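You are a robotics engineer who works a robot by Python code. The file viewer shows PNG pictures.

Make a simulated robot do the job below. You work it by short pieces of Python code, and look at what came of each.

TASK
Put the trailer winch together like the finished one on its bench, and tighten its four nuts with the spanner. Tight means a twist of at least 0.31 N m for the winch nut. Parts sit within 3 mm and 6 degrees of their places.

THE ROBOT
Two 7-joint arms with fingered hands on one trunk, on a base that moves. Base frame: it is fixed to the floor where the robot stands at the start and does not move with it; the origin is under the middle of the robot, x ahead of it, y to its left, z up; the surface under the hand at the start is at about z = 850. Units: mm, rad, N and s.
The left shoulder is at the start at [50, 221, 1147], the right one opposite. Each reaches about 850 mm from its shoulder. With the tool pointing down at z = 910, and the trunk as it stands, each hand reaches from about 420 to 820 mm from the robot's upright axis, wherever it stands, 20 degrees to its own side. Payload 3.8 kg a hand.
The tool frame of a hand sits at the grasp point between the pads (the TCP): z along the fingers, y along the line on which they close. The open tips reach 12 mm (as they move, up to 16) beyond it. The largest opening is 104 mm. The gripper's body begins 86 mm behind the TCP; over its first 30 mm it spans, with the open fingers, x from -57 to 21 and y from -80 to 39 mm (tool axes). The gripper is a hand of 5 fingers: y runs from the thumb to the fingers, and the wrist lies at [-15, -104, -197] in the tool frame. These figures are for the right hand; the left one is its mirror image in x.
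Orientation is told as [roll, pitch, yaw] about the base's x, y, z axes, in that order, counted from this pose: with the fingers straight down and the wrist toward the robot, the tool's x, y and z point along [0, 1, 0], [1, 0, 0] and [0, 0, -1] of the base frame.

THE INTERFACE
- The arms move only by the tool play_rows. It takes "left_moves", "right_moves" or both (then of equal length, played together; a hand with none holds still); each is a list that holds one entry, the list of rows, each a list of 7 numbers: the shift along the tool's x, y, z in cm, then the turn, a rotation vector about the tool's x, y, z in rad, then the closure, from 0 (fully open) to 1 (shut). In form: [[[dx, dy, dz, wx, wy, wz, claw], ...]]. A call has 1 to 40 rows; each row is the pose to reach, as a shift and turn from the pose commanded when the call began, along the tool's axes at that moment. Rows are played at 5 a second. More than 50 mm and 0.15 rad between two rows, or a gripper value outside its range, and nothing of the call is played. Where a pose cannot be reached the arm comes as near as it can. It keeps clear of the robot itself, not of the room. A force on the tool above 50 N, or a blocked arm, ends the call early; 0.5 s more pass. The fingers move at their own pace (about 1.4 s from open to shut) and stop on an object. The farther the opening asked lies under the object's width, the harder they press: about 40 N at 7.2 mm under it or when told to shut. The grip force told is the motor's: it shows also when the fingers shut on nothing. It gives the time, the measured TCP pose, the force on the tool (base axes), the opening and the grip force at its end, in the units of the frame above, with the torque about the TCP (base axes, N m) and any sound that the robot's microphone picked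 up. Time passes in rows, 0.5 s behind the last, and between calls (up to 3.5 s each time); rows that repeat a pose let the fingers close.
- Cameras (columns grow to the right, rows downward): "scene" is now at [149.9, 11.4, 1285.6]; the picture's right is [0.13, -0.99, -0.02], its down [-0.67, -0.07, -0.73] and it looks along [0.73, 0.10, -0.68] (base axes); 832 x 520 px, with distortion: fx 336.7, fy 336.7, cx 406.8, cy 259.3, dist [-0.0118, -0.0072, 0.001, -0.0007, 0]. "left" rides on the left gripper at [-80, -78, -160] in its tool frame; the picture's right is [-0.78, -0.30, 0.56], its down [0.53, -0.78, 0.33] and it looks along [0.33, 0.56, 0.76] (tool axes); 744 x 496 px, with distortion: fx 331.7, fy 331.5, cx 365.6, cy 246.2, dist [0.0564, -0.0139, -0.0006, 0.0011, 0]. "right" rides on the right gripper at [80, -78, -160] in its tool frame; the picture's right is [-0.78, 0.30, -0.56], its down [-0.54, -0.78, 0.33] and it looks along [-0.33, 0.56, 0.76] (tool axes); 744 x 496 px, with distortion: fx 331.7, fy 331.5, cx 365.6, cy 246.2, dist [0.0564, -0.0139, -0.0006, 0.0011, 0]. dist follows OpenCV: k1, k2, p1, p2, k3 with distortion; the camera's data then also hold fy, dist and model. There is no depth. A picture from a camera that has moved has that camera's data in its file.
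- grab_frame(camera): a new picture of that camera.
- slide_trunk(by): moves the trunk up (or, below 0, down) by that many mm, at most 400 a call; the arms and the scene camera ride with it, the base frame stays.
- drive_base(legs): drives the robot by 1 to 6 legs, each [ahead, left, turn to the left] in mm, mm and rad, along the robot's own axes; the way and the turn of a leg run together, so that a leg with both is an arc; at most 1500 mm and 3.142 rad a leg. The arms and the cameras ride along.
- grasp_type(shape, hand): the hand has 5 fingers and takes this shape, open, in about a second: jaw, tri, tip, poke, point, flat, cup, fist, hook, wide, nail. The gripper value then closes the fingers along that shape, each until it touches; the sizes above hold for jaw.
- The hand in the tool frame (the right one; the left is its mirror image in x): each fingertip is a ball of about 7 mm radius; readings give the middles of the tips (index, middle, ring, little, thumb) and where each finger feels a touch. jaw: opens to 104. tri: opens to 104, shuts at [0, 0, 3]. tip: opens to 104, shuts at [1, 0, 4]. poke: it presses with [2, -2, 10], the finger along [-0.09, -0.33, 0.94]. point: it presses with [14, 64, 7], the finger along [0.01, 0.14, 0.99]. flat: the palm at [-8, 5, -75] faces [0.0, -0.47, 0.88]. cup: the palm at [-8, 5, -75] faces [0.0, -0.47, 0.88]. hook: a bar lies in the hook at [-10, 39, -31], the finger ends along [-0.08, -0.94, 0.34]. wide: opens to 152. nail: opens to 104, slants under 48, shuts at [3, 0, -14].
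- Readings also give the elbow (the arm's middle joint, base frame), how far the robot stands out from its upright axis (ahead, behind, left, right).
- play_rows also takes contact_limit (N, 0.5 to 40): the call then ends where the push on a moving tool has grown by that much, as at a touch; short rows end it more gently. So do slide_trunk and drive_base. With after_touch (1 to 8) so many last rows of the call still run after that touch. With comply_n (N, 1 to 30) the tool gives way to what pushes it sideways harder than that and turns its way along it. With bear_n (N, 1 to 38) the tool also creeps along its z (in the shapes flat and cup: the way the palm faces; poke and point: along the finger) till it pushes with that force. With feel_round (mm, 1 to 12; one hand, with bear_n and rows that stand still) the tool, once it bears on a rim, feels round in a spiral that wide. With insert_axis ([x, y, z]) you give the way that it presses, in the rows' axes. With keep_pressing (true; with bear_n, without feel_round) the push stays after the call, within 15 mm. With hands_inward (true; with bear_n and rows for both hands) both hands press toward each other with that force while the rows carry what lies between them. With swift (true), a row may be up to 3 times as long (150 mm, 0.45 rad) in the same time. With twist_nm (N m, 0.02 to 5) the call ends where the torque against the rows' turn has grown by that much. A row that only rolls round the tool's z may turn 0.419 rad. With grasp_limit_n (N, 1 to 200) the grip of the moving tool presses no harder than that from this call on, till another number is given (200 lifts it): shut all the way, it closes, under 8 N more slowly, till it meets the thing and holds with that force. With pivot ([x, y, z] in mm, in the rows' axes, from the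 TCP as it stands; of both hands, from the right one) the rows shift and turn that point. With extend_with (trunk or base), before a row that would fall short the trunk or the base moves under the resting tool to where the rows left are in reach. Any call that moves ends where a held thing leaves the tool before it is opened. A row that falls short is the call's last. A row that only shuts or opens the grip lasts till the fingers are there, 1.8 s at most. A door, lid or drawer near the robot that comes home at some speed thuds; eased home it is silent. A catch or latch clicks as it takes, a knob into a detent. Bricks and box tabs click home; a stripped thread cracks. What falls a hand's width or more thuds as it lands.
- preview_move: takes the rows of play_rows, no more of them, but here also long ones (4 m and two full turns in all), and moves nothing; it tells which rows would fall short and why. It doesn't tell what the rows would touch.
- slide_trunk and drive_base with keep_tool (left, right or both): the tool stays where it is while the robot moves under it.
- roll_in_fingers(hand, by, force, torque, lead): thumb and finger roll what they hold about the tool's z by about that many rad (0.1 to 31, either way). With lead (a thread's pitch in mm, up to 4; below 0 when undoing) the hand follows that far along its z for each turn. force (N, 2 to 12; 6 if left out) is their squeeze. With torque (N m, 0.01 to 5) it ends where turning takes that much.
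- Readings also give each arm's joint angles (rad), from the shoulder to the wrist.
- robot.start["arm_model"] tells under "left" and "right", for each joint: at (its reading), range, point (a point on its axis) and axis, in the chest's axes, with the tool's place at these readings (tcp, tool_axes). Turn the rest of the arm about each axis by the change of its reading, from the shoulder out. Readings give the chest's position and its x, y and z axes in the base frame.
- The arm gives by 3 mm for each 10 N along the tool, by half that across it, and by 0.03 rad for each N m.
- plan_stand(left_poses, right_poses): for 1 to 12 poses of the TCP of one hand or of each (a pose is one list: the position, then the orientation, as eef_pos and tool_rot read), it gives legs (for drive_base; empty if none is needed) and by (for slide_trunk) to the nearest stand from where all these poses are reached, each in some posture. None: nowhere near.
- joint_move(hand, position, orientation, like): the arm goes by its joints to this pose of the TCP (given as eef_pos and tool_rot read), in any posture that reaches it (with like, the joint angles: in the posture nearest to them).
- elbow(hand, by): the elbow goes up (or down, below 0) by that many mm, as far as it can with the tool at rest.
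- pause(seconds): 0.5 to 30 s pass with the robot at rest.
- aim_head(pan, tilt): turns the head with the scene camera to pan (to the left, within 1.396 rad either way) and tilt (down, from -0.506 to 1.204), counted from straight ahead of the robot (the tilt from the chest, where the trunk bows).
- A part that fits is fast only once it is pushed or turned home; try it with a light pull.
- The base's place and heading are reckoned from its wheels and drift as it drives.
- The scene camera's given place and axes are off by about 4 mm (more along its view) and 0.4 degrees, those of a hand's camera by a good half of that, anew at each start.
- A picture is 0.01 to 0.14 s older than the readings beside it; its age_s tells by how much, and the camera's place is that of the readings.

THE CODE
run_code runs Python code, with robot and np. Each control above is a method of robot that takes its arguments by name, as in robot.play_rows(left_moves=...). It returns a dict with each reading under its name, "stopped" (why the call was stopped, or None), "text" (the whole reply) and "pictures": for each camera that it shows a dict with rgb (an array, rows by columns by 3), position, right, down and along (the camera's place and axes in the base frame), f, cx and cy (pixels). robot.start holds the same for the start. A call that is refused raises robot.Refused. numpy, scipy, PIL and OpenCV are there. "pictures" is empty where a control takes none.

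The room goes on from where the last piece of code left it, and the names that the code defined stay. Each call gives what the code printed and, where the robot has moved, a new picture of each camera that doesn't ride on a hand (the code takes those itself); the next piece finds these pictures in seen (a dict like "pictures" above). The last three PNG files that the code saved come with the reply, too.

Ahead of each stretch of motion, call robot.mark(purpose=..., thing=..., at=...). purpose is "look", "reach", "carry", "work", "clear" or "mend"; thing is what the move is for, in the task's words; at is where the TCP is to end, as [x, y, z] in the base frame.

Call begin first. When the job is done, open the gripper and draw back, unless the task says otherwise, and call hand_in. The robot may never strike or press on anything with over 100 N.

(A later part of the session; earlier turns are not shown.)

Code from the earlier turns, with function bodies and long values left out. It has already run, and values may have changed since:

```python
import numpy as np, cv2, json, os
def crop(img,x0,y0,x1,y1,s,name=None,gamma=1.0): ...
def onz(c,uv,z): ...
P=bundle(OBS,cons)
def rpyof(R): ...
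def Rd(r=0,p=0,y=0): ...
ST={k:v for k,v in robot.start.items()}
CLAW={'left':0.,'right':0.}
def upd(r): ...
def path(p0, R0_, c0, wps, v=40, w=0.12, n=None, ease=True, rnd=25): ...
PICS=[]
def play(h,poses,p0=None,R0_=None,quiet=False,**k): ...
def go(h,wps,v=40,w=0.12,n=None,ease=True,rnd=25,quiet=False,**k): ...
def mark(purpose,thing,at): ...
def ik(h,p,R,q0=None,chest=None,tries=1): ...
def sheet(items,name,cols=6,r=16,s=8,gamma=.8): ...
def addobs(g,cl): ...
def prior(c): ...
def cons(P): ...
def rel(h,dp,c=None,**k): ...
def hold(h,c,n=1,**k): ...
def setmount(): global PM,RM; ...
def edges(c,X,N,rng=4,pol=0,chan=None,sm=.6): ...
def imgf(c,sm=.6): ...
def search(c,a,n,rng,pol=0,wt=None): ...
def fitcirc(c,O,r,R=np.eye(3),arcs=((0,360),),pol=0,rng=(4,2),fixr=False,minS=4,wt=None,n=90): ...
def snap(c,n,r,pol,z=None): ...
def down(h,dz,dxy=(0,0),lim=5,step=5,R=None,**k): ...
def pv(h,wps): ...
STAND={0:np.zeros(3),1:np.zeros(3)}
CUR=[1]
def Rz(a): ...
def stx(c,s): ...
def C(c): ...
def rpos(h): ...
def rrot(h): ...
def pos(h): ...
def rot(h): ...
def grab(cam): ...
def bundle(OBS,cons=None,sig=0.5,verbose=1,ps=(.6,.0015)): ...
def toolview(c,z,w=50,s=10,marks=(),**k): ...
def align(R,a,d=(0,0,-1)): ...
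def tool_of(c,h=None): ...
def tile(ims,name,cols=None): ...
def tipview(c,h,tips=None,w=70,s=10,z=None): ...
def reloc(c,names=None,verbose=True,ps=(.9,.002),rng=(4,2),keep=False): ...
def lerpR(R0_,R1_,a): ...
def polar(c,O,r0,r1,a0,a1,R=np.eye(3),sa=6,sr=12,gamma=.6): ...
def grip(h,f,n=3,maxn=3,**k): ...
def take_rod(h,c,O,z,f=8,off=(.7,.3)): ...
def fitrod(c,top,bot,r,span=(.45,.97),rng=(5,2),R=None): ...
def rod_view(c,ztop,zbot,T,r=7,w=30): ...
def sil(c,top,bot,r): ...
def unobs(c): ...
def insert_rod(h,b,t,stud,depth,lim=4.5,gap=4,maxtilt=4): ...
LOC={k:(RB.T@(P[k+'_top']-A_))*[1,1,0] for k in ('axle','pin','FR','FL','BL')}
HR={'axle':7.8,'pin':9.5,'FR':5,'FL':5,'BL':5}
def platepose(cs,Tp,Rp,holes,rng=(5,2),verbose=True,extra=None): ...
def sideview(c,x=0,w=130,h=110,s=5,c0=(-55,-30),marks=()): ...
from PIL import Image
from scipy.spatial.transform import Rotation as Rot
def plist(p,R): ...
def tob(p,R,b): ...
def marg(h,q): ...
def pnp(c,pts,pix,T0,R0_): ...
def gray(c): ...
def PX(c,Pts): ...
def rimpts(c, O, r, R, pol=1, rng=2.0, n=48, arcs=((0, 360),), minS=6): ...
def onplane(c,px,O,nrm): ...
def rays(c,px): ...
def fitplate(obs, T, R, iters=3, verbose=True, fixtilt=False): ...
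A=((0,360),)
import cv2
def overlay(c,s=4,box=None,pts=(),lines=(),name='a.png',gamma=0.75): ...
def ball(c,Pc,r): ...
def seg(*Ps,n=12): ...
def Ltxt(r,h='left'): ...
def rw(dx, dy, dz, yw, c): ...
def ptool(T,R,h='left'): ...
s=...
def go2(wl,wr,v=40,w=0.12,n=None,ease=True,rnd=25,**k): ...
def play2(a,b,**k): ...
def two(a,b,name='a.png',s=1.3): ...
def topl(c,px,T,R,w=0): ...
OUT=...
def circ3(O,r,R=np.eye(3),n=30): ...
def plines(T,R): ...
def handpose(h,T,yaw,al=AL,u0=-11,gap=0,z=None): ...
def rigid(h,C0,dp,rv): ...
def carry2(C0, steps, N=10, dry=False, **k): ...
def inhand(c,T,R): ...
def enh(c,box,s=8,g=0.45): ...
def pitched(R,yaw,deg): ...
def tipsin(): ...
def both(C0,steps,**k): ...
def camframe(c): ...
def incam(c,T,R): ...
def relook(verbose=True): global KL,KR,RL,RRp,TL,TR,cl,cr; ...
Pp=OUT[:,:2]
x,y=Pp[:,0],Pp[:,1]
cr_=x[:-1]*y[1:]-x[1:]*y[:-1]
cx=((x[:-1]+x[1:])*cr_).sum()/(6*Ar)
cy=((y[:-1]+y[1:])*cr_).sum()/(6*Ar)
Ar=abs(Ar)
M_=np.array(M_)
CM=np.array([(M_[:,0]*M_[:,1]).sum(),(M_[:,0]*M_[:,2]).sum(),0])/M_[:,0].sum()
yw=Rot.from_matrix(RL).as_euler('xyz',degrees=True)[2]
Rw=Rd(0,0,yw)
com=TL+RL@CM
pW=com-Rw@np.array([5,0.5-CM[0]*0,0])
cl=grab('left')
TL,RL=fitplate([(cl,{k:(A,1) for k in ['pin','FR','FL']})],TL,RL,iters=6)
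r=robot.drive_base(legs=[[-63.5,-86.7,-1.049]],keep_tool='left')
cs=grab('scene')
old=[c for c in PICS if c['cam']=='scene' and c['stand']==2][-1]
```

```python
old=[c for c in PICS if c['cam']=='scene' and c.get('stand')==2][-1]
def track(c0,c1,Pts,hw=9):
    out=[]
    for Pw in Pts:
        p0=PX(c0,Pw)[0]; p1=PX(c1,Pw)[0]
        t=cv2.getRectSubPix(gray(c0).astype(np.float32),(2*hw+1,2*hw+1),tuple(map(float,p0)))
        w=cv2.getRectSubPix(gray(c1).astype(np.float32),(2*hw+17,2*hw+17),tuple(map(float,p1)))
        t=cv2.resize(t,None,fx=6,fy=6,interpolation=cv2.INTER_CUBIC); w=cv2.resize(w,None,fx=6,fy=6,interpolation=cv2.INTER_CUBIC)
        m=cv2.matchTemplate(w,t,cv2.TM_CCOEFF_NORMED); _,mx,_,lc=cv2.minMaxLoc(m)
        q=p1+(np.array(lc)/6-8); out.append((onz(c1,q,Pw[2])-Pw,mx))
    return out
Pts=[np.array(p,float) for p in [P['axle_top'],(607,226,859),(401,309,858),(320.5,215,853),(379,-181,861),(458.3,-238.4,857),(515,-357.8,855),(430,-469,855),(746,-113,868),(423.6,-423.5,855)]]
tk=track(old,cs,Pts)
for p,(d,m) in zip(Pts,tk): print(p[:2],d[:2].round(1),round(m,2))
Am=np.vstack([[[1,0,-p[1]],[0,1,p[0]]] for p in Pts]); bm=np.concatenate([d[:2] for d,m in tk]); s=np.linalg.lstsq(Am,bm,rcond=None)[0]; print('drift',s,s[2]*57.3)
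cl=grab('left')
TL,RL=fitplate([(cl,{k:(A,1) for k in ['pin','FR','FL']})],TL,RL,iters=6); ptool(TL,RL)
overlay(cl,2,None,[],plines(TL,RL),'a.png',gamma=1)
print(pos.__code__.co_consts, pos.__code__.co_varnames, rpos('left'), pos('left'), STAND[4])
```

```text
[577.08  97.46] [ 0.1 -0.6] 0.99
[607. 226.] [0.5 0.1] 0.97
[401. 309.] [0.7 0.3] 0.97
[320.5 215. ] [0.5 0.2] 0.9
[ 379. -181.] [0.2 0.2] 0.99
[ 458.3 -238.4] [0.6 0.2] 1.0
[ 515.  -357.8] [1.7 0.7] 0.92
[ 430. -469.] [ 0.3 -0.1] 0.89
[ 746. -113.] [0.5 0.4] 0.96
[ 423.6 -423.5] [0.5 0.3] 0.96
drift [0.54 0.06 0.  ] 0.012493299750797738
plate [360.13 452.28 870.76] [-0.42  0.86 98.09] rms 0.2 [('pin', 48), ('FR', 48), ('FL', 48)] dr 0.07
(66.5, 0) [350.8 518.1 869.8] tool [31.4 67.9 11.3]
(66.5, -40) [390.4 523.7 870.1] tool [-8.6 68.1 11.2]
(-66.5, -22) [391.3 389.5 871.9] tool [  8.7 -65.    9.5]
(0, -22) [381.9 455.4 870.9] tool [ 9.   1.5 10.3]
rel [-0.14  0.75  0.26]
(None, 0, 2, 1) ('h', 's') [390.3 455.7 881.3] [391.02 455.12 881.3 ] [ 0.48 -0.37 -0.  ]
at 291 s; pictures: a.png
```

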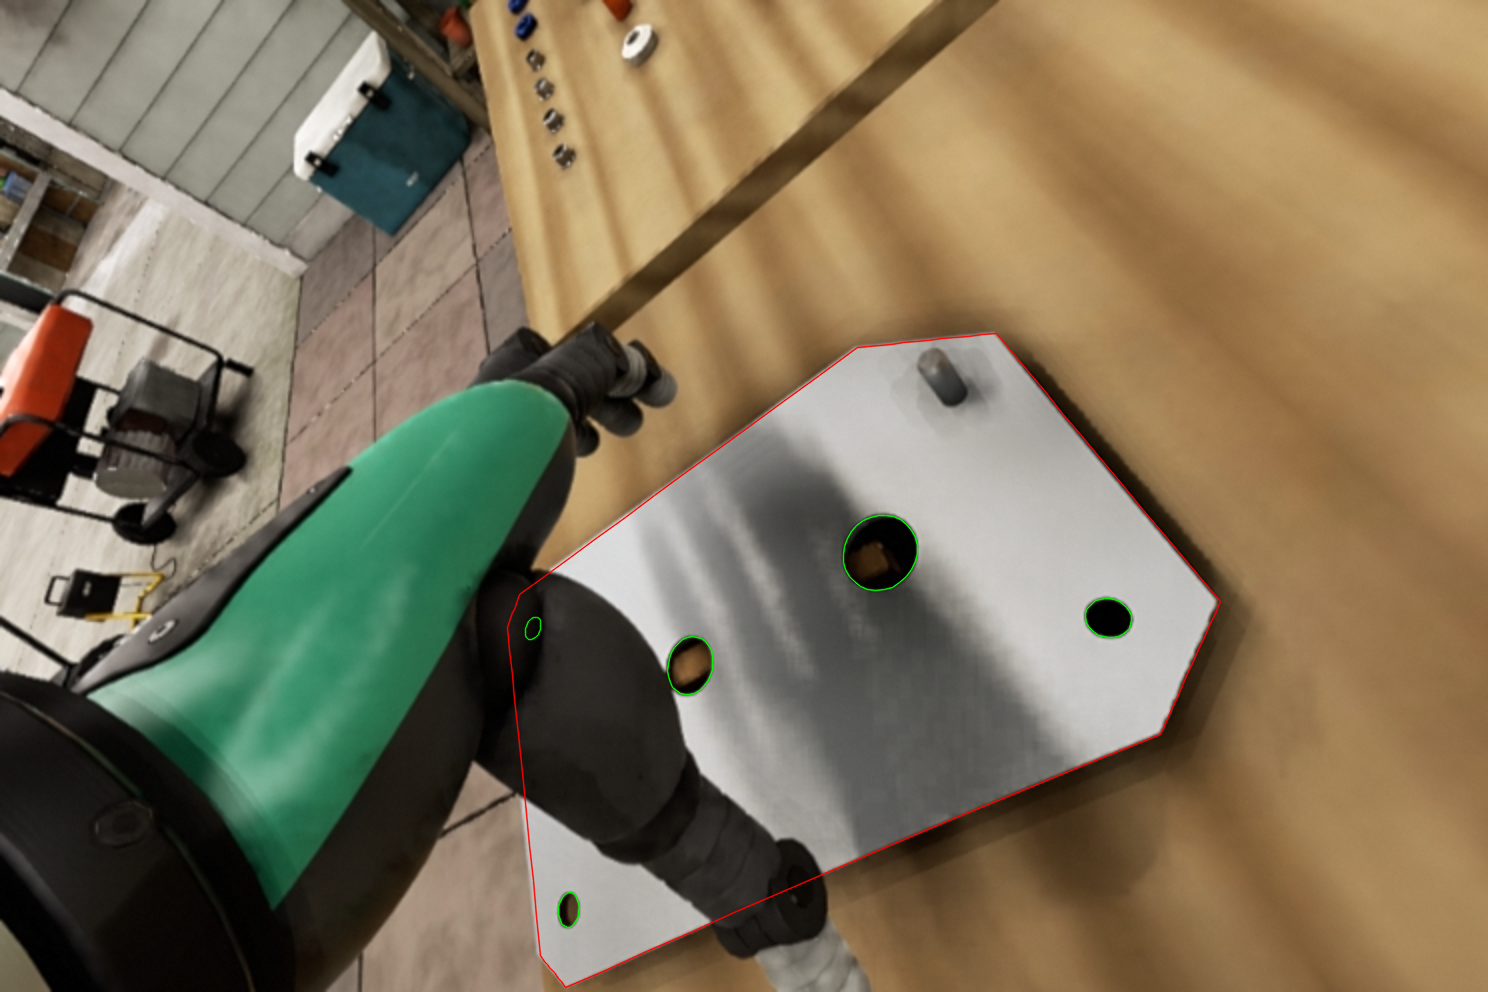

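```python
STAND[4]=np.array(STAND[2])+[-0.5,0,0]
pW=pos('left')+rot('left')@np.array([2.2,0.4,22.3]); Rw=Rd(0,0,98.1)
mark('reach','top plate',pW)
r=go('left',[(pW,Rw,0)],n=4)
if abs(pos('left')[2]-pW[2])<2:
    rows=[[0,0,0,0,0,0,c] for c in (0.07,0.12,0.17,0.25,0.25,0.25)]
    r=robot.play_rows(left_moves=[rows],grasp_limit_n=35); upd(r); CLAW['left']=0.25; Ltxt(r)
cl=grab('left')
TL,RL=fitplate([(cl,{k:(A,1) for k in ['pin','FR','FL']})],TL,RL,iters=6); ptool(TL,RL)
overlay(cl,2,None,[],[],'a.png',gamma=1)
crop(seen['scene']['rgb'] if False else grab('scene')['rgb'],120,240,280,380,8,'b.png')
```

```text
left t 292.6 pos [389.3, 455.4, 858.8] rot [-0.2  0.1 98. ] F [0.6, 0.8, -0.4] T [0.0, -0.02, -0.03] w 151.9 g 0.1 stopped None
   | left joints allow a turn about the tool's z of: [1.571, -1.047]
left_eef_pos: [389.6, 459.0, 869.3]
left_tool_rot: [-0.013, 0.029, 1.719]
left_wrist_force: [-0.5, 6.9, 18.4]
left_mean force: [-0.51, 2.92, 8.95]
left_wrist_torque: [-0.81, -0.18, 0.07]
left_gripper_width: 89.7
left_gripper_force: 9.0
left_shape: wide
left_fingertips: [[-6.0, 58.9, 0.5], [11.2, 55.7, 3.1], [27.1, 66.3, -4.3], [43.3, 56.2, -19.0], [-0.3, -42.3, 2.5]]
left_touch: [[-6.2, 53.5, -7.2], [10.9, 53.9, -7.4], -, -, [-2.4, -47.6, 11.6]]
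left_joint angles: [0.824, 1.271, -1.183, 1.803, 0.787, -1.662, 2.314]
left joints allow a turn about the tool's z of: [1.571, -1.047]
plate [451.63 406.89 966.74] [-67.72 -14.59  83.63] rms 0.0 [] dr 0.0
(66.5, 0) [458.8 470.9 983.5] tool [ -71.5   -1.2 -113.3]
(66.5, -40) [ 472.8  459.9 1019.3] tool [ -84.2  -15.1 -148.6]
(-66.5, -22) [452.2 336.9 969.7] tool [ -45.1 -132.2  -96. ]
(0, -22) [459.4 400.9 986.4] tool [ -61.8  -70.5 -114.4]
rel [-66.53 -16.   -15.16]
at 295 s; pictures: scene, a.png, b.png
```

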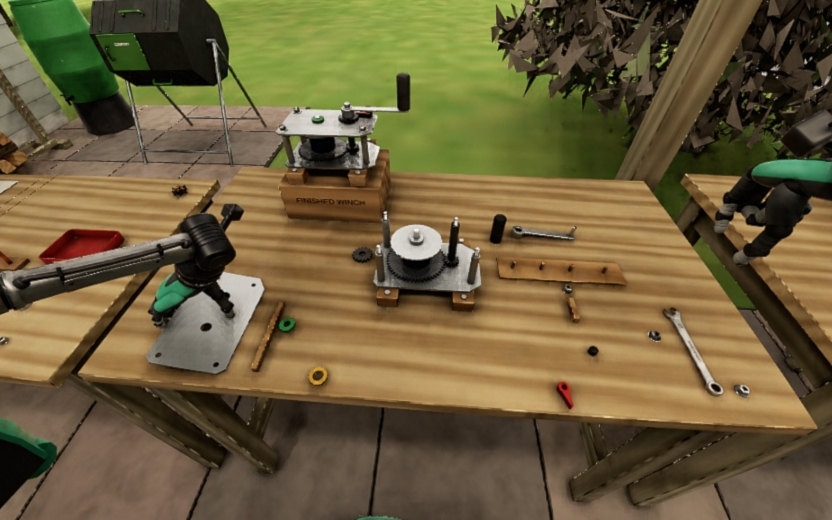

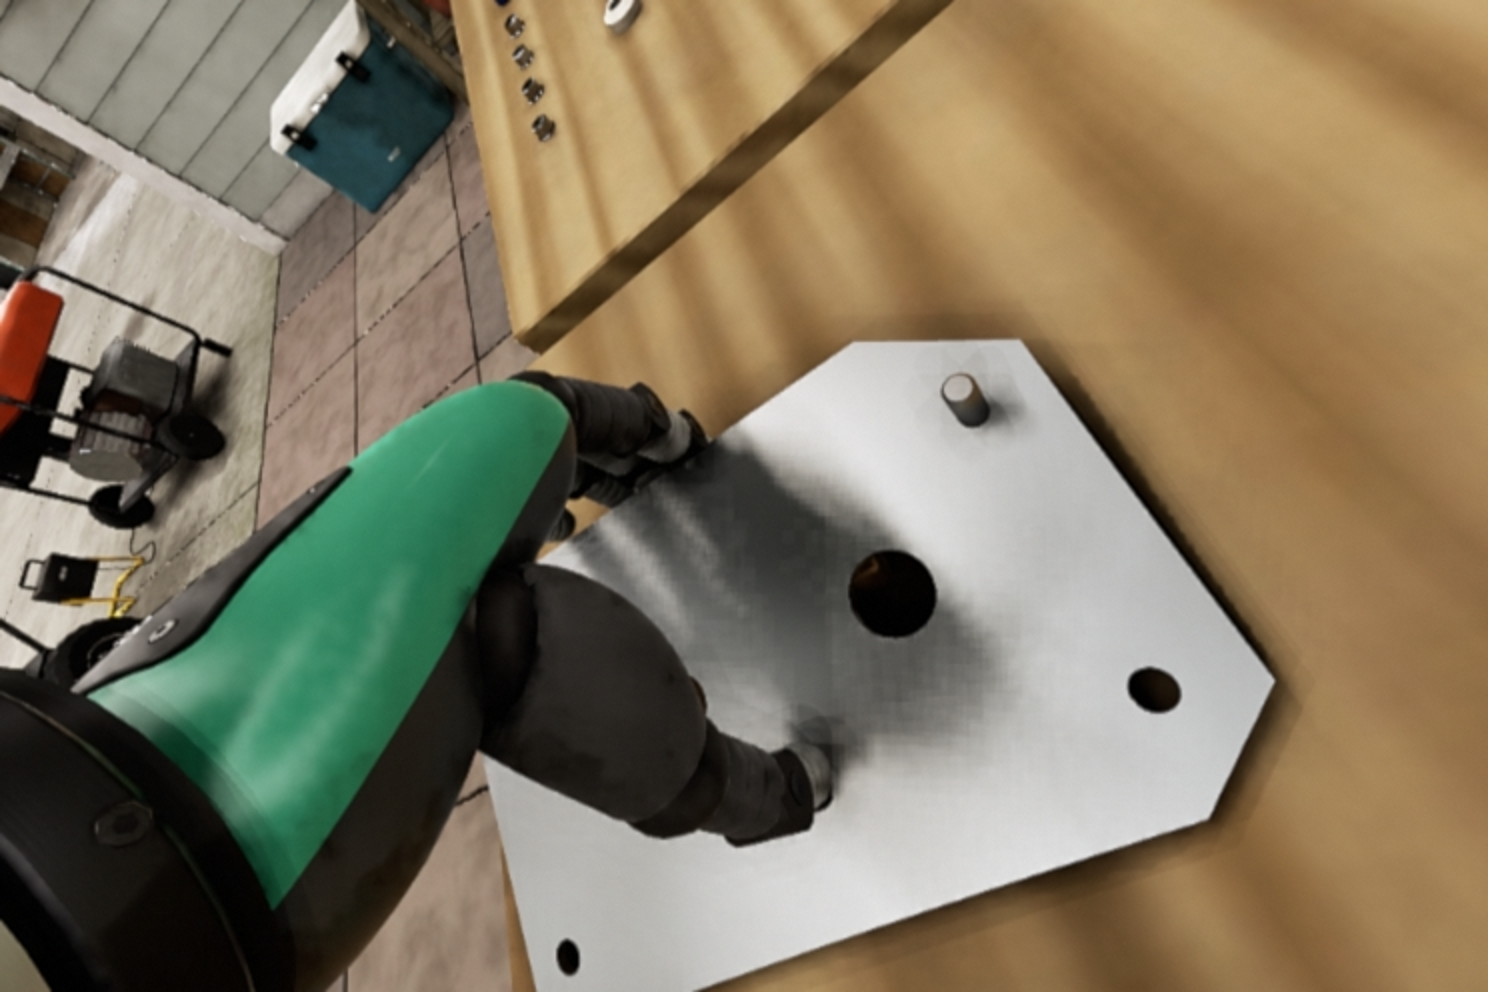

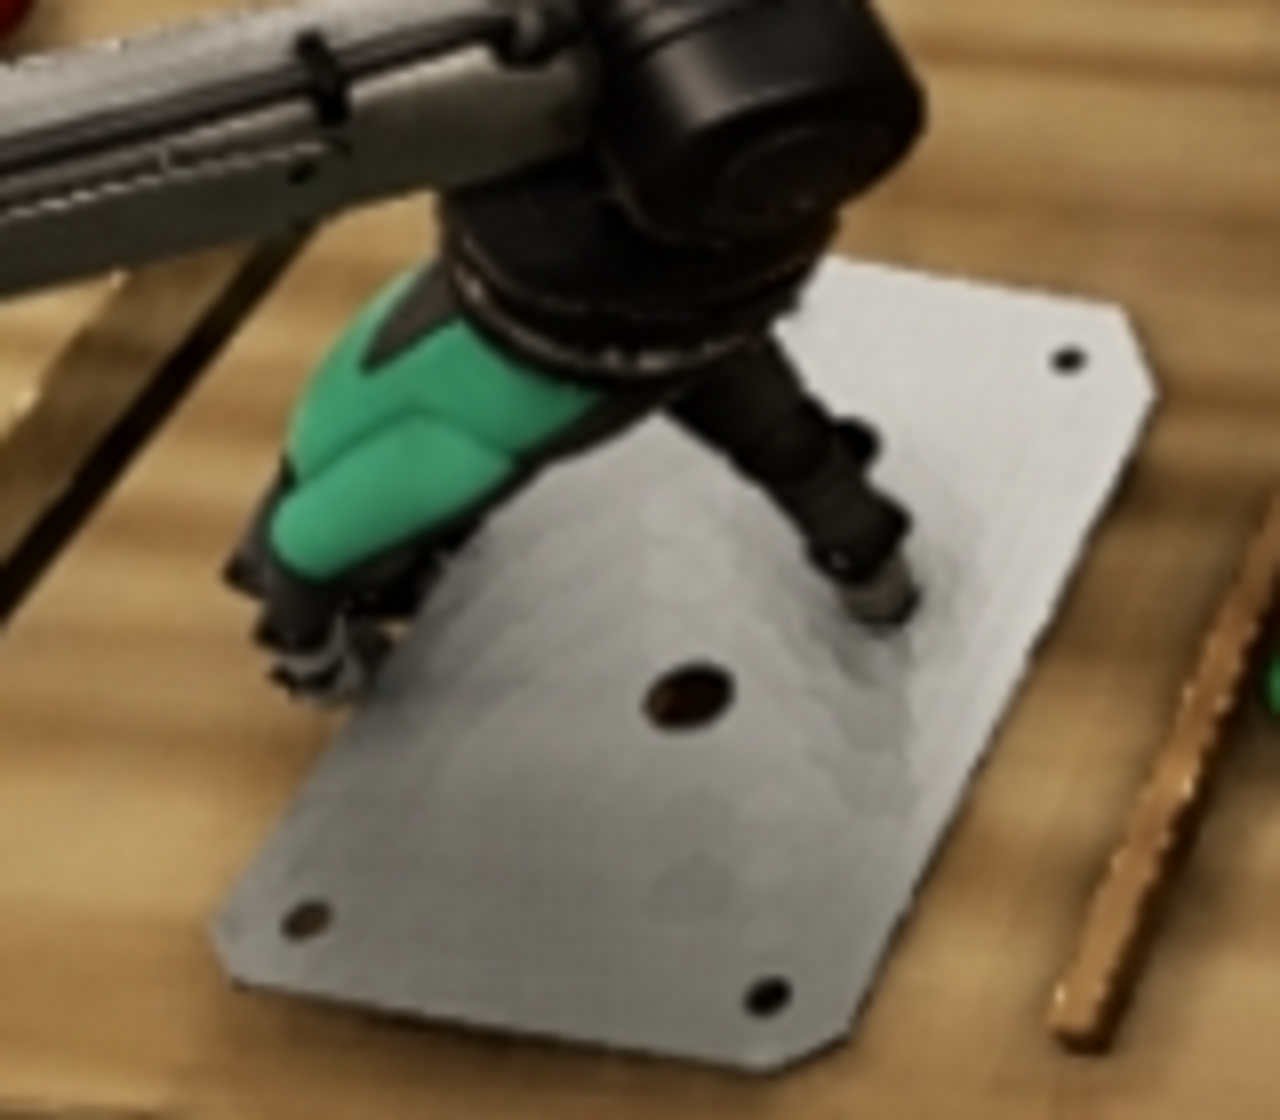

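```python
pix=[(892,593),(1154,690),(568,957),(973,412)]
pix=[((a+.5)/2-.5,(b+.5)/2-.5) for a,b in pix]
TL,RL,res=pnp(cl,[LOC['pin'],LOC['FR'],LOC['FL'],(31,-112,0)],pix,np.array([362,440,868.]),Rot.from_euler('xyz',[0,-11,98],degrees=True).as_matrix()); print(res.round(1))
TL,RL=fitplate([(cl,{k:(A,1) for k in ['pin','FR','FL']})],TL,RL,iters=6); ptool(TL,RL)
# tool orientation in the plate frame: y from thumb (near end) to index (axle hole) = -v, z down
RTP=np.array([[1,0,0],[0,-1,0],[0,0,-1.]])
def pinchpose(T,R,w=-1.0): return T+R@np.array([0,44,w]),R@RTP
pg,Rg=pinchpose(TL,RL); print(pg,np.degrees(rpyof(Rg)))
qL=np.array(ST['left_joint angles'])
e,q=ik('left',pg,Rg,qL); print(e,q.round(2))
Rf=Rot.from_euler('z',7.25,degrees=True).as_matrix()
for z in (1030,985):
    p2,R2=pinchpose(np.array([*P['axle_top'][:2],z]),Rf); e,q=ik('left',p2,R2,q); print(p2,np.degrees(rpyof(R2)),e,q.round(2))
print(pv('left',[(pos('left')+[0,0,60],rot('left')),(pg+[0,0,60],Rg),(pg,Rg),(pg+[0,0,165],Rd(0,0,0)),(p2+[0,0,45],R2),(p2,R2)]))
```

```text
[-0.4  0.4 -0.8 -0.1  0.2  0.4  1.2 -0.6]
plate [362.34 441.77 870.79] [ -0.14 -11.    96.93] rms 0.09 [('pin', 48), ('FR', 48), ('FL', 48)] dr 0.07
(66.5, 0) [354.5 506.6 883.5] tool [ 27.7  52.4 -16.1]
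(66.5, -40) [394.2 511.4 883.6] tool [-12.3  51.3 -15.6]
(-66.5, -22) [392.1 379.6 858.2] tool [  9.6 -77.9  13.3]
(0, -22) [384.2 444.4 870.8] tool [  7.6 -13.1  -1.3]
rel [  0.67 -12.64  -1.7 ]
[318.64 436.67 869.71] [11.   -0.13  6.91]
0.00107635961926406 [ 0.56  1.82 -1.3   2.24  0.24 -0.66  1.39]
[ 571.53  141.1  1029.  ] [  0.     0.   -82.75] 0.04356232604546425 [ 1.57  0.65 -1.57  1.13  2.11 -1.18 -1.08]
[571.53 141.1  984.  ] [  0.     0.   -82.75] 4.5728249221522874e-05 [ 1.5   0.63 -1.58  1.1   2.1  -1.12 -1.14]
left hand would fall short: row 5, 6 (row 5: joint 3, 7 at its end (1 is at the shoulder); short by 195.0 mm and 2.426 rad; another posture of the arm reaches the last pose; with extend_with the robot looks for a place from which the rows are in reach)
at 295 s; pictures: scene
```

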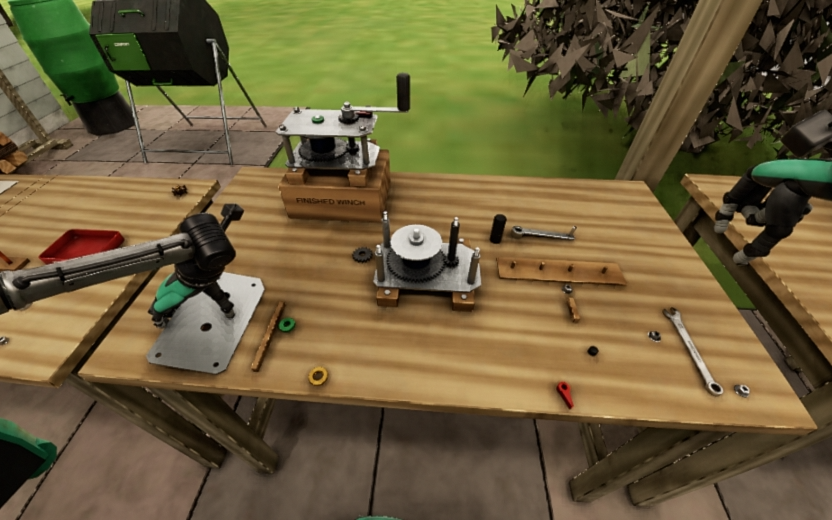

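```python
pL0,RL0=pos('left'),rot('left')
pg,Rg=pinchpose(TL,RL); pg=TL+RL@np.array([0,45,-1.0])
nrm=RL[:,2]
a=[(pL0+[0,-2,9],Rd(0,0,98),0.25),(pL0+[0,1,22],Rd(0,0,98),0.2),(pL0+[0,1,45],Rd(0,0,97),0.2)]
a+=path(a[-1][0],a[-1][1],0.2,[(pL0+[-10,0,80],Rd(0,0,80),0.25),(pg+nrm*65,Rg,0.35)],w=0.135)
mark('mend','top plate',pg+nrm*25)
r=play('left',a)
r=robot.grasp_type(shape='tip',hand='left'); upd(r); CLAW['left']=0
r=go('left',[(pg+nrm*24,Rg,0.27)],n=4)
print(ST['left_fingertips'],ST['left_joint angles'])
cl=grab('left')
overlay(cl,2,None,[],plines(TL,RL),'a.png',gamma=0.8)
```

```text
left t 298.8 pos [319.8, 420.8, 924.7] rot [12.8  0.4  6.5] F [0.1, -0.1, 1.1] T [0.04, 0.0, 0.05] w 98.0 g 0.1 stopped None
   | left joints allow a turn about the tool's z of: [0.524, -1.92]
left t 301.0 pos [317.9, 430.8, 892.6] rot [10.7 -0.1  7. ] F [0.5, 0.0, 0.6] T [0.02, 0.01, 0.02] w 77.9 g 17.0 stopped None
   | left joints allow a turn about the tool's z of: [0.524, -2.094]
[[0.3, 40.8, 5.2], [8.4, -3.3, -48.2], [24.9, -6.8, -55.4], [35.7, -7.6, -62.1], [0.2, -43.9, 4.2]] [0.693, 1.883, -1.363, 2.314, 0.342, -0.681, 1.304]
at 301 s; pictures: scene, a.png
```

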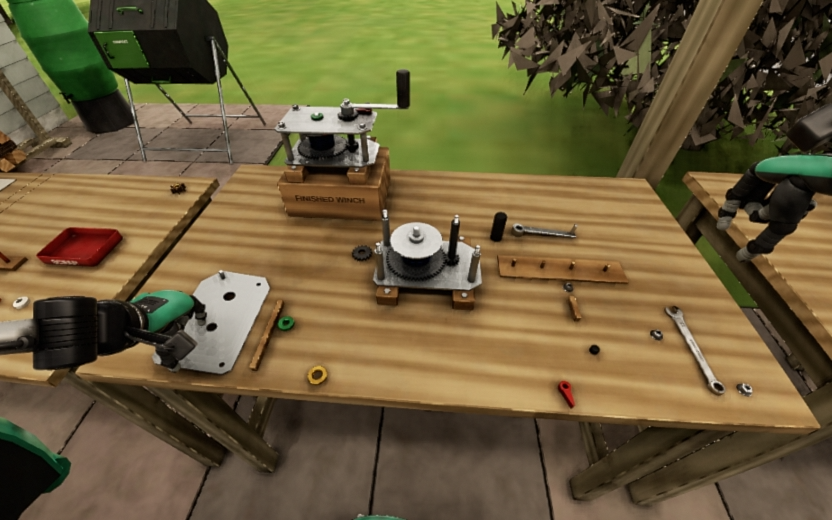

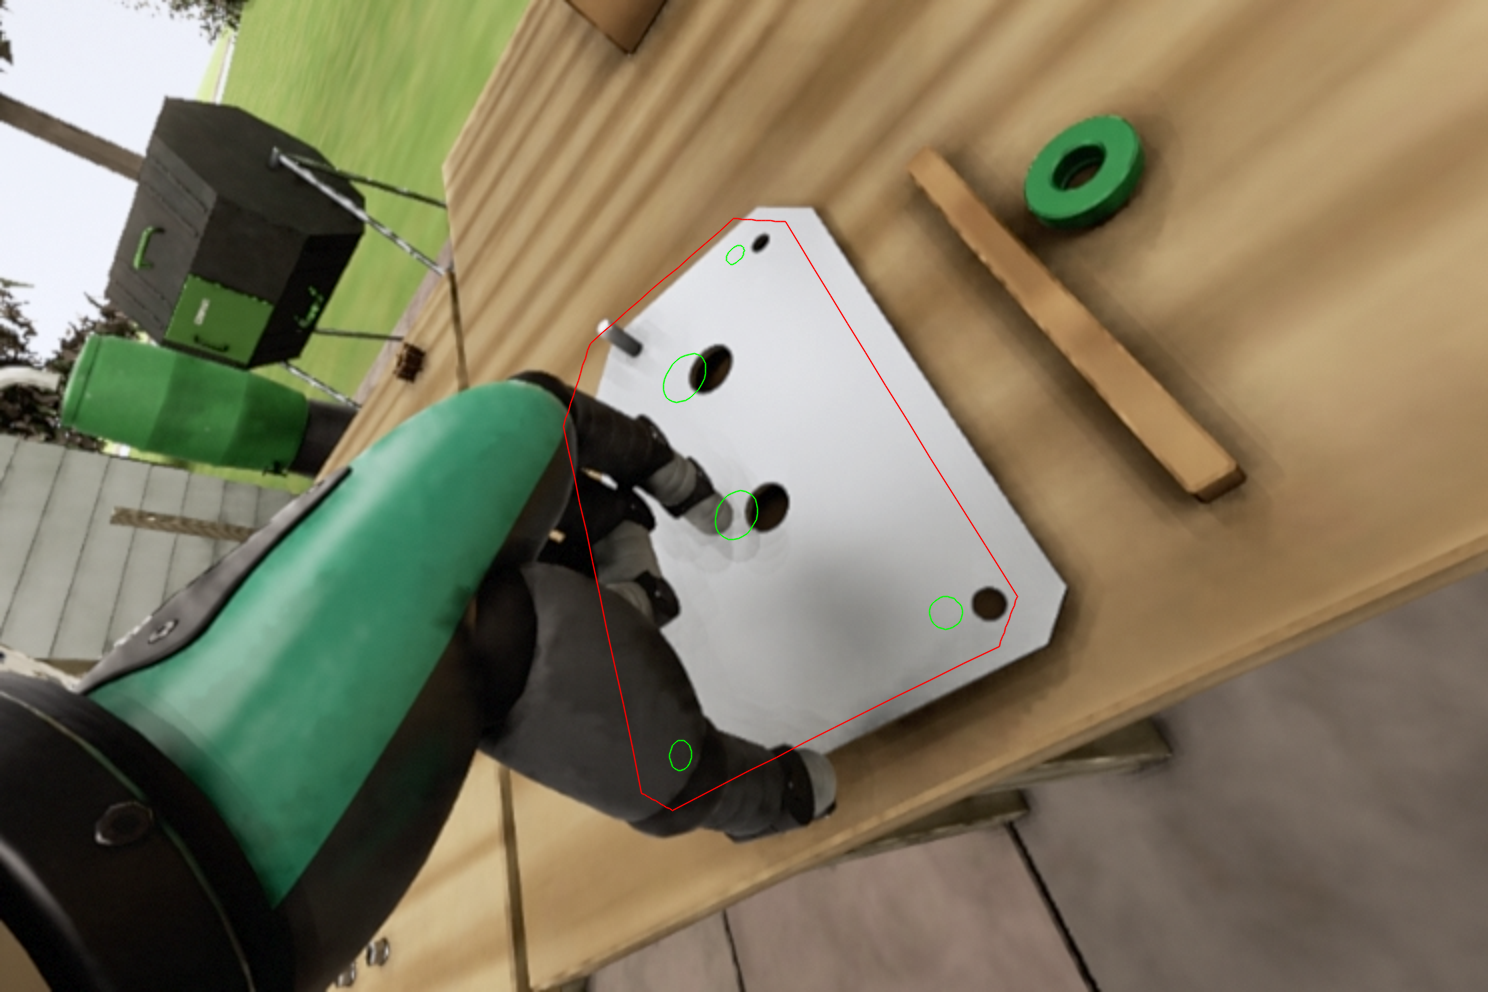

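```python
def p2x(pix): return [((a+.5)/2-.5,(b+.5)/2-.5) for a,b in pix]
TL,RL,res=pnp(cl,[LOC['pin'],LOC['FR'],LOC['FL'],LOC['axle']],p2x([(711,369),(760,242),(989,603),(767,507)]),TL,RL); print(res.round(1))
TL,RL=fitplate([(cl,{k:(A,1) for k in ['pin','FR','FL','axle']})],TL,RL,iters=6)
r=robot.pause(seconds=0.5); upd(r); Ltxt(r)
cl=grab('left')
TL,RL=fitplate([(cl,{k:(A,1) for k in ['pin','FR','FL','axle']})],TL,RL,iters=6)
tp=pos('left')+np.array(ST['left_fingertips'])[[0,4]]@rot('left').T
print(((tp-TL)@RL).round(1), Rot.from_matrix(RL.T@rot('left')@RTP.T).as_euler('xyz',degrees=True))
L=plines(TL,RL)+[(ball(cl,t,6),(0,255,255)) for t in tp]
overlay(cl,7,(300,200,520,440),[],L,'a.png',gamma=0.7)
```

```text
[-0.   0.1  0.  -0.  -0.   0.   0.  -0.1]
plate [360.22 430.63 867.32] [ 0.34 -9.31 96.89] rms 0.16 [('pin', 48), ('FR', 48), ('FL', 48), ('axle', 48)] dr -0.07
left_eef_pos: [318.0, 430.8, 892.9]
left_tool_rot: [0.188, -0.002, 0.122]
left_wrist_force: [0.4, 0.7, -0.4]
left_mean force: [0.16, 0.28, 0.25]
left_wrist_torque: [-0.02, 0.01, -0.03]
left_gripper_width: 73.4
left_gripper_force: 0.1
left_shape: tip
left_fingertips: [[0.4, 44.4, 4.3], [7.6, -4.1, -48.1], [24.4, -7.0, -54.8], [35.6, -8.8, -61.4], [0.6, -43.5, 2.1]]
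left_joint angles: [0.693, 1.883, -1.361, 2.314, 0.342, -0.682, 1.304]
plate [360.25 430.6  867.25] [ 0.32 -9.28 96.88] rms 0.16 [('pin', 48), ('FR', 48), ('FL', 48), ('axle', 48)] dr -0.07
[[ 9.4 -2.5 20.4]
 [ 9.4 85.4 21.9]] [-0.42 -1.49  0.11]
at 302 s; pictures: scene, a.png
```

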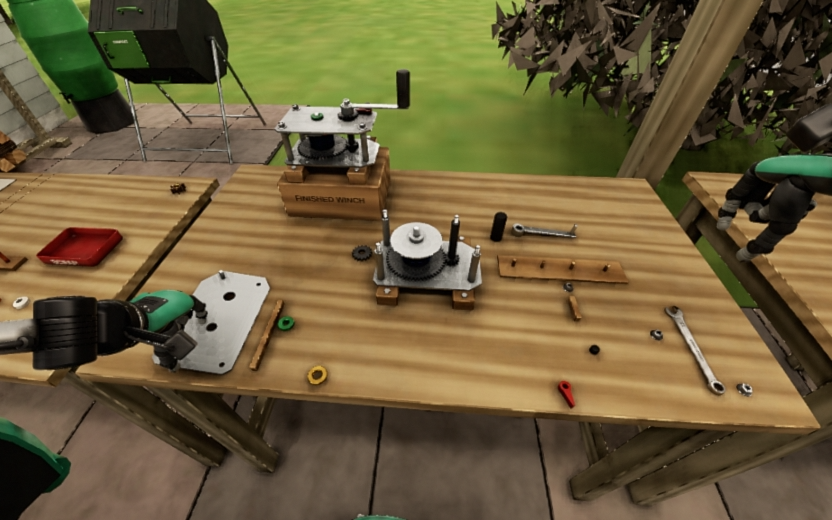

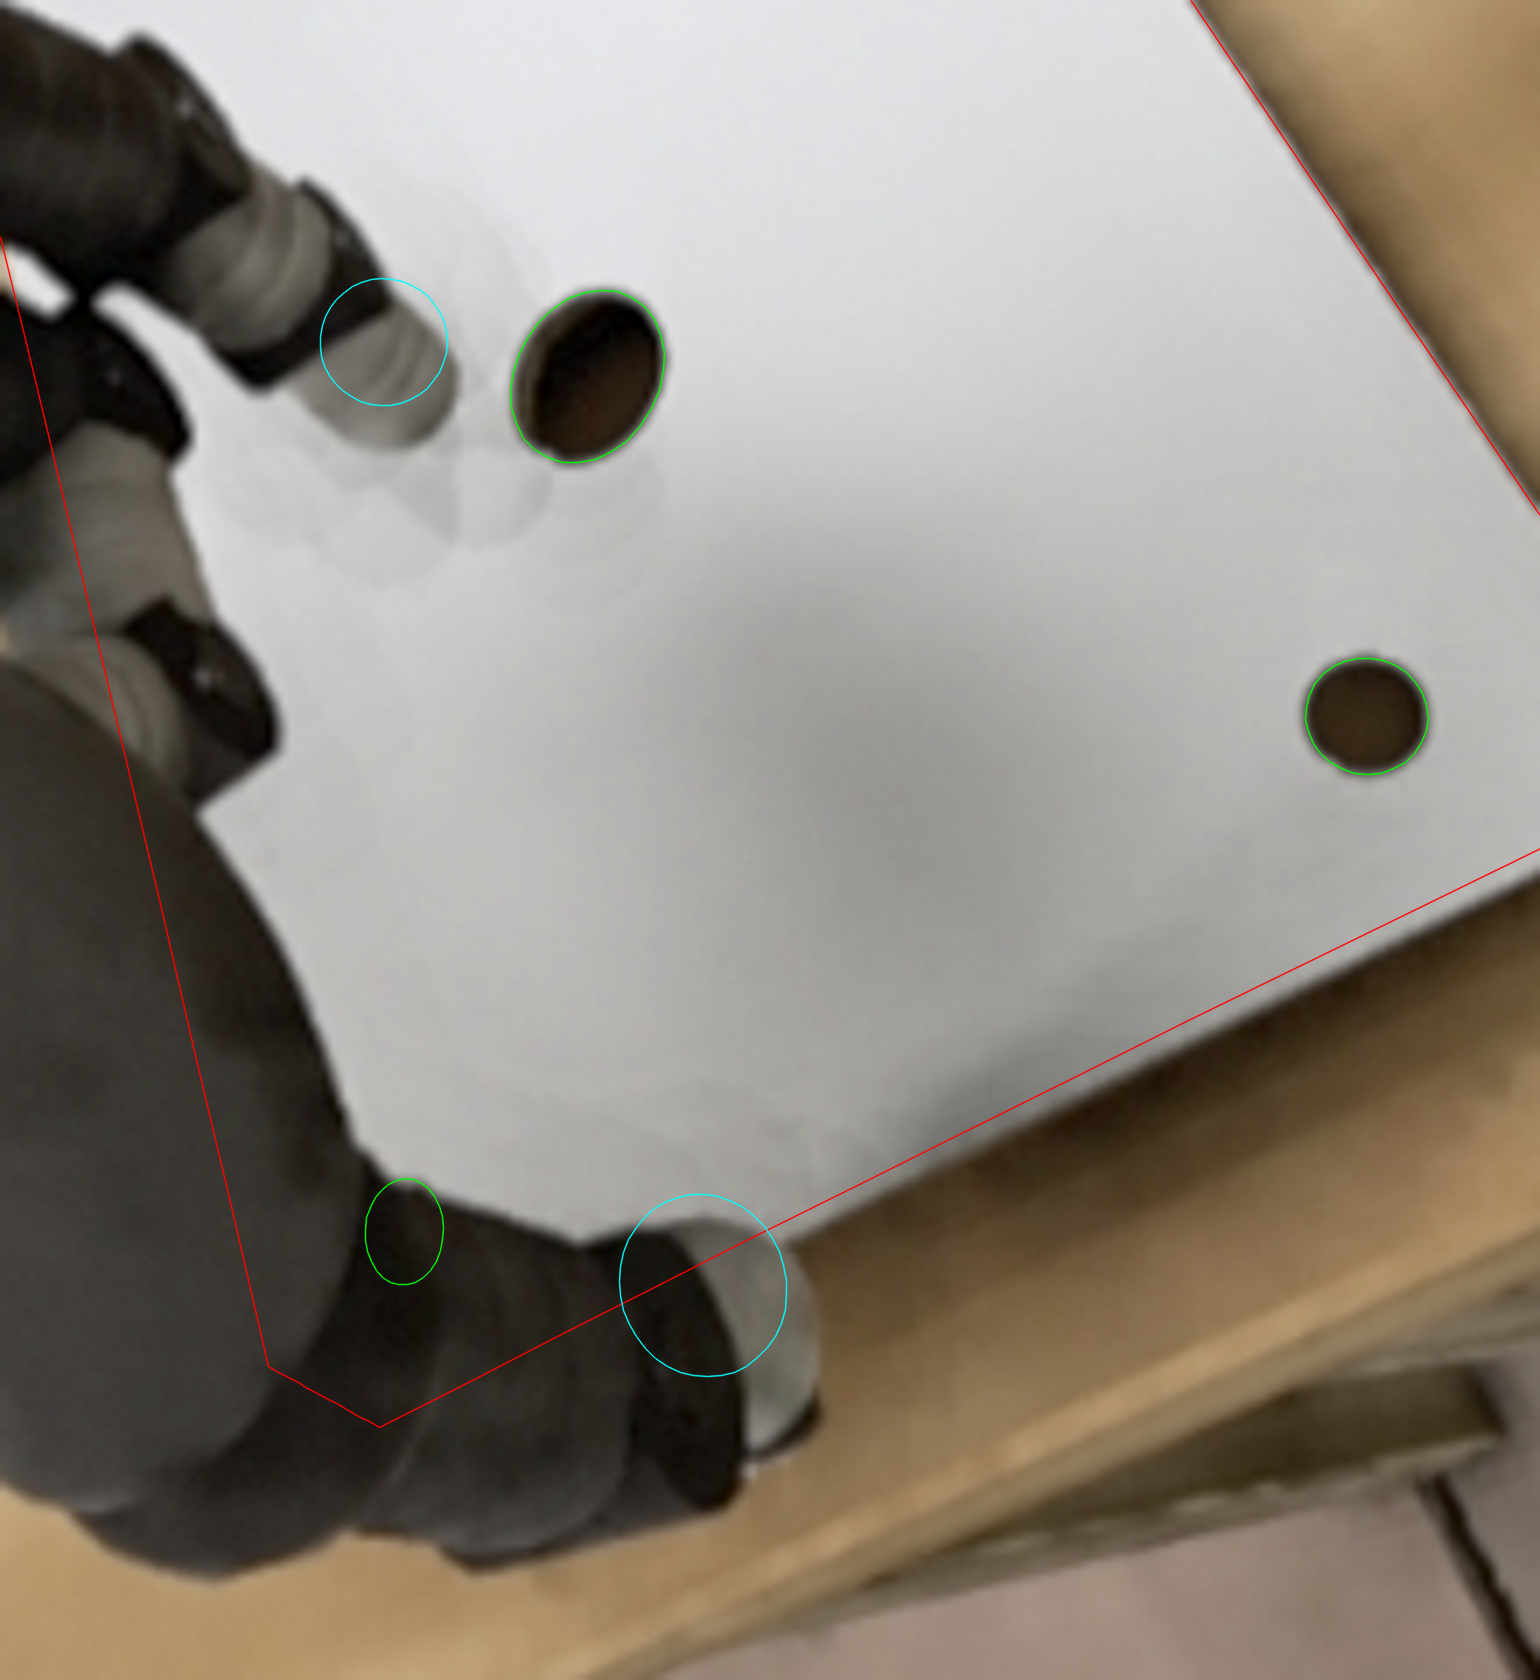

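```python
def tcam(c):
    h=c['cam']; o,M=camframe(c); return o,M
for c in PICS[-26:]:
    if c['cam']=='left':
        s=STAND[c['stand']]; o,M=camframe(c); Rt=c['left_R']; p=c['left_p']+np.array([s[0],s[1],0])
        print(c['id'],(Rt.T@(o-p)).round(1),(Rt.T@M)[:,2].round(3), (Rt.T@(np.array(c['position'])-c['left_p'])).round(1))
print(PM['left'],RM['left'] if isinstance(RM,dict) else RM)
```

```text
109 [ -80.5  -76.5 -156.4] [0.34 0.56 0.76] [ -80.7  -77.7 -159.9]
111 [ -80.5  -76.6 -157. ] [0.34 0.56 0.76] [ -80.8  -77.9 -161.3]
113 [ -80.1  -76.8 -157.2] [0.34 0.56 0.76] [ -80.   -78.4 -161.7]
115 [ -80.4  -75.6 -156.6] [0.34 0.56 0.76] [ -80.6  -76.1 -160.4]
117 [ -80.1  -76.  -157.1] [0.34 0.56 0.76] [ -79.9  -76.8 -161.5]
119 [ -81.4  -76.5 -156.3] [0.34 0.56 0.76] [ -82.5  -77.7 -159.9]
121 [ -80.4  -77.1 -156.2] [0.34 0.56 0.76] [ -80.5  -78.9 -159.7]
123 [ -80.4  -77.1 -156.2] [0.34 0.56 0.76] [ -80.5  -78.9 -159.7]
125 [ -80.4  -76.5 -156.5] [0.34 0.56 0.76] [ -80.6  -77.6 -160.1]
127 [ -80.8  -76.8 -157. ] [0.34 0.56 0.76] [ -81.3  -78.2 -161.1]
128 [ -79.7  -76.4 -156.5] [0.34 0.56 0.76] [ -79.2  -77.3 -160.1]
130 [ -80.2  -76.9 -157.1] [0.34 0.56 0.76] [ -80.2  -78.3 -161.3]
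131 [ -80.4  -76.9 -157.1] [0.34 0.56 0.76] [ -80.5  -78.3 -161.3]
133 [ -80.3  -76.5 -156. ] [0.34 0.56 0.76] [ -80.5  -78.4 -159.1]
134 [ -80.2  -76.4 -156.1] [0.34 0.56 0.76] [ -80.3  -78.2 -159.3]
[ -79.94  -76.44 -156.46] [[-0.78 -0.29  0.56]
 [ 0.53 -0.78  0.33]
 [ 0.34  0.56  0.76]]
at 302 s; pictures: none, as the robot has not moved
```

```python
byid={c['id']:c for c in PICS if 'id' in c}
def toolpts(c,Pt):
    o,M=camframe(c); Rt=M@RM['left'] if c['cam']=='left' else M@RM['right']
    return o+(np.array(Pt)-PM[c['cam']])@Rt.T
ims=[]
for k,tp_ in ((106,[[0.9,25.8,4.6],[0,-26.6,3.3]]),(121,[[-0.4,29.9,4.3],[1.1,-30,2.9]]),(134,[[0.4,44.4,4.3],[0.6,-43.5,2.1]])):
    c=byid[k]; W=toolpts(c,tp_); L=[(ball(c,t,6),(0,255,255)) for t in W]+[(toolpts(c,np.array(t)+np.array([[0,0,0],[5,0,0]])),(255,0,0)) for t in tp_]+[(toolpts(c,np.array(t)+np.array([[0,0,0],[0,5,0]])),(0,255,0)) for t in tp_]+[(toolpts(c,np.array(t)+np.array([[0,0,0],[0,0,5]])),(0,0,255)) for t in tp_]
    col=[]
    for t in W:
        x,y=np.round(PX(c,t)[0]).astype(int); col.append(overlay(c,12,(x-27,y-27,x+27,y+27),[],L,None,gamma=0.65))
    ims.append(np.vstack(col))
Image.fromarray(np.hstack(ims)).save('a.png')
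```

```text
at 302 s; pictures: a.png
```

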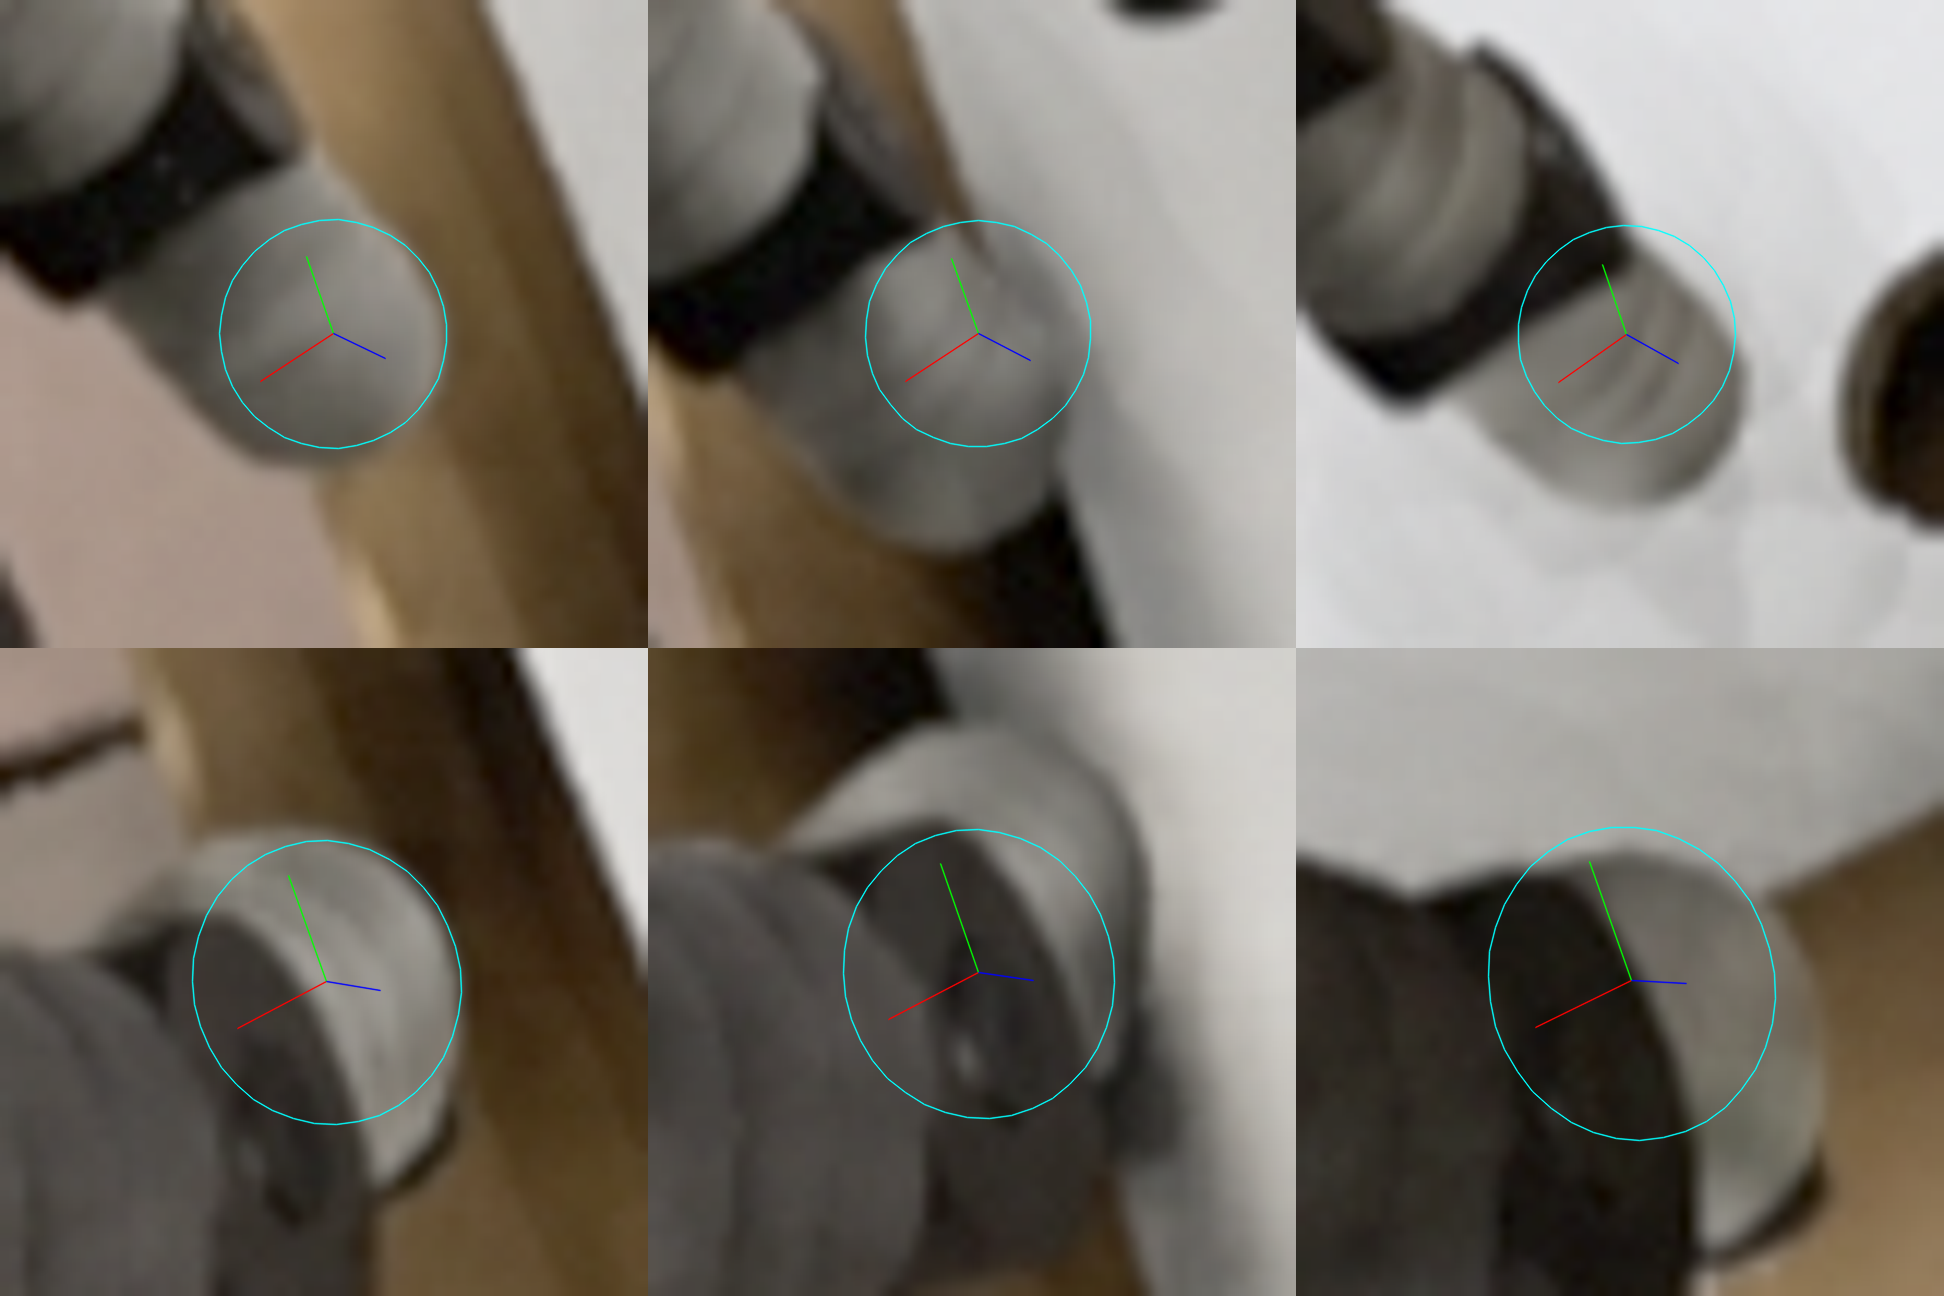

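```python
def tipimg(c,tp_):
    W=toolpts(c,tp_); L=[(ball(c,t,6),(0,255,255)) for t in W]+[(toolpts(c,np.array(t)+np.array([[0,0,0],[5,0,0]])),(255,0,0)) for t in tp_]+[(toolpts(c,np.array(t)+np.array([[0,0,0],[0,5,0]])),(0,255,0)) for t in tp_]+[(toolpts(c,np.array(t)+np.array([[0,0,0],[0,0,5]])),(0,0,255)) for t in tp_]
    col=[]
    for t in W:
        x,y=np.round(PX(c,t)[0]).astype(int); col.append(overlay(c,12,(x-27,y-27,x+27,y+27),[],L,None,gamma=0.65))
    return np.vstack(col)
tp_=[[0.4,44.4,4.3],[0.6,-43.5,2.1]]
c1=grab('left')
r=robot.pause(seconds=0.5); upd(r); Ltxt(r)
c2=grab('left')
Image.fromarray(np.hstack([tipimg(byid[133],tp_),tipimg(c1,tp_),tipimg(c2,tp_)])).save('a.png')
```

```text
left_eef_pos: [318.0, 430.9, 892.9]
left_tool_rot: [0.188, -0.002, 0.122]
left_wrist_force: [-0.1, 0.5, 0.1]
left_mean force: [-0.51, -0.21, -0.66]
left_wrist_torque: [0.0, 0.01, -0.03]
left_gripper_width: 74.4
left_gripper_force: 0.0
left_shape: tip
left_fingertips: [[0.5, 44.7, 4.2], [7.6, -4.1, -48.1], [24.4, -7.0, -54.8], [36.9, -7.5, -61.5], [0.1, -45.9, 3.0]]
left_joint angles: [0.693, 1.883, -1.361, 2.314, 0.344, -0.682, 1.304]
at 302 s; pictures: scene, a.png
```

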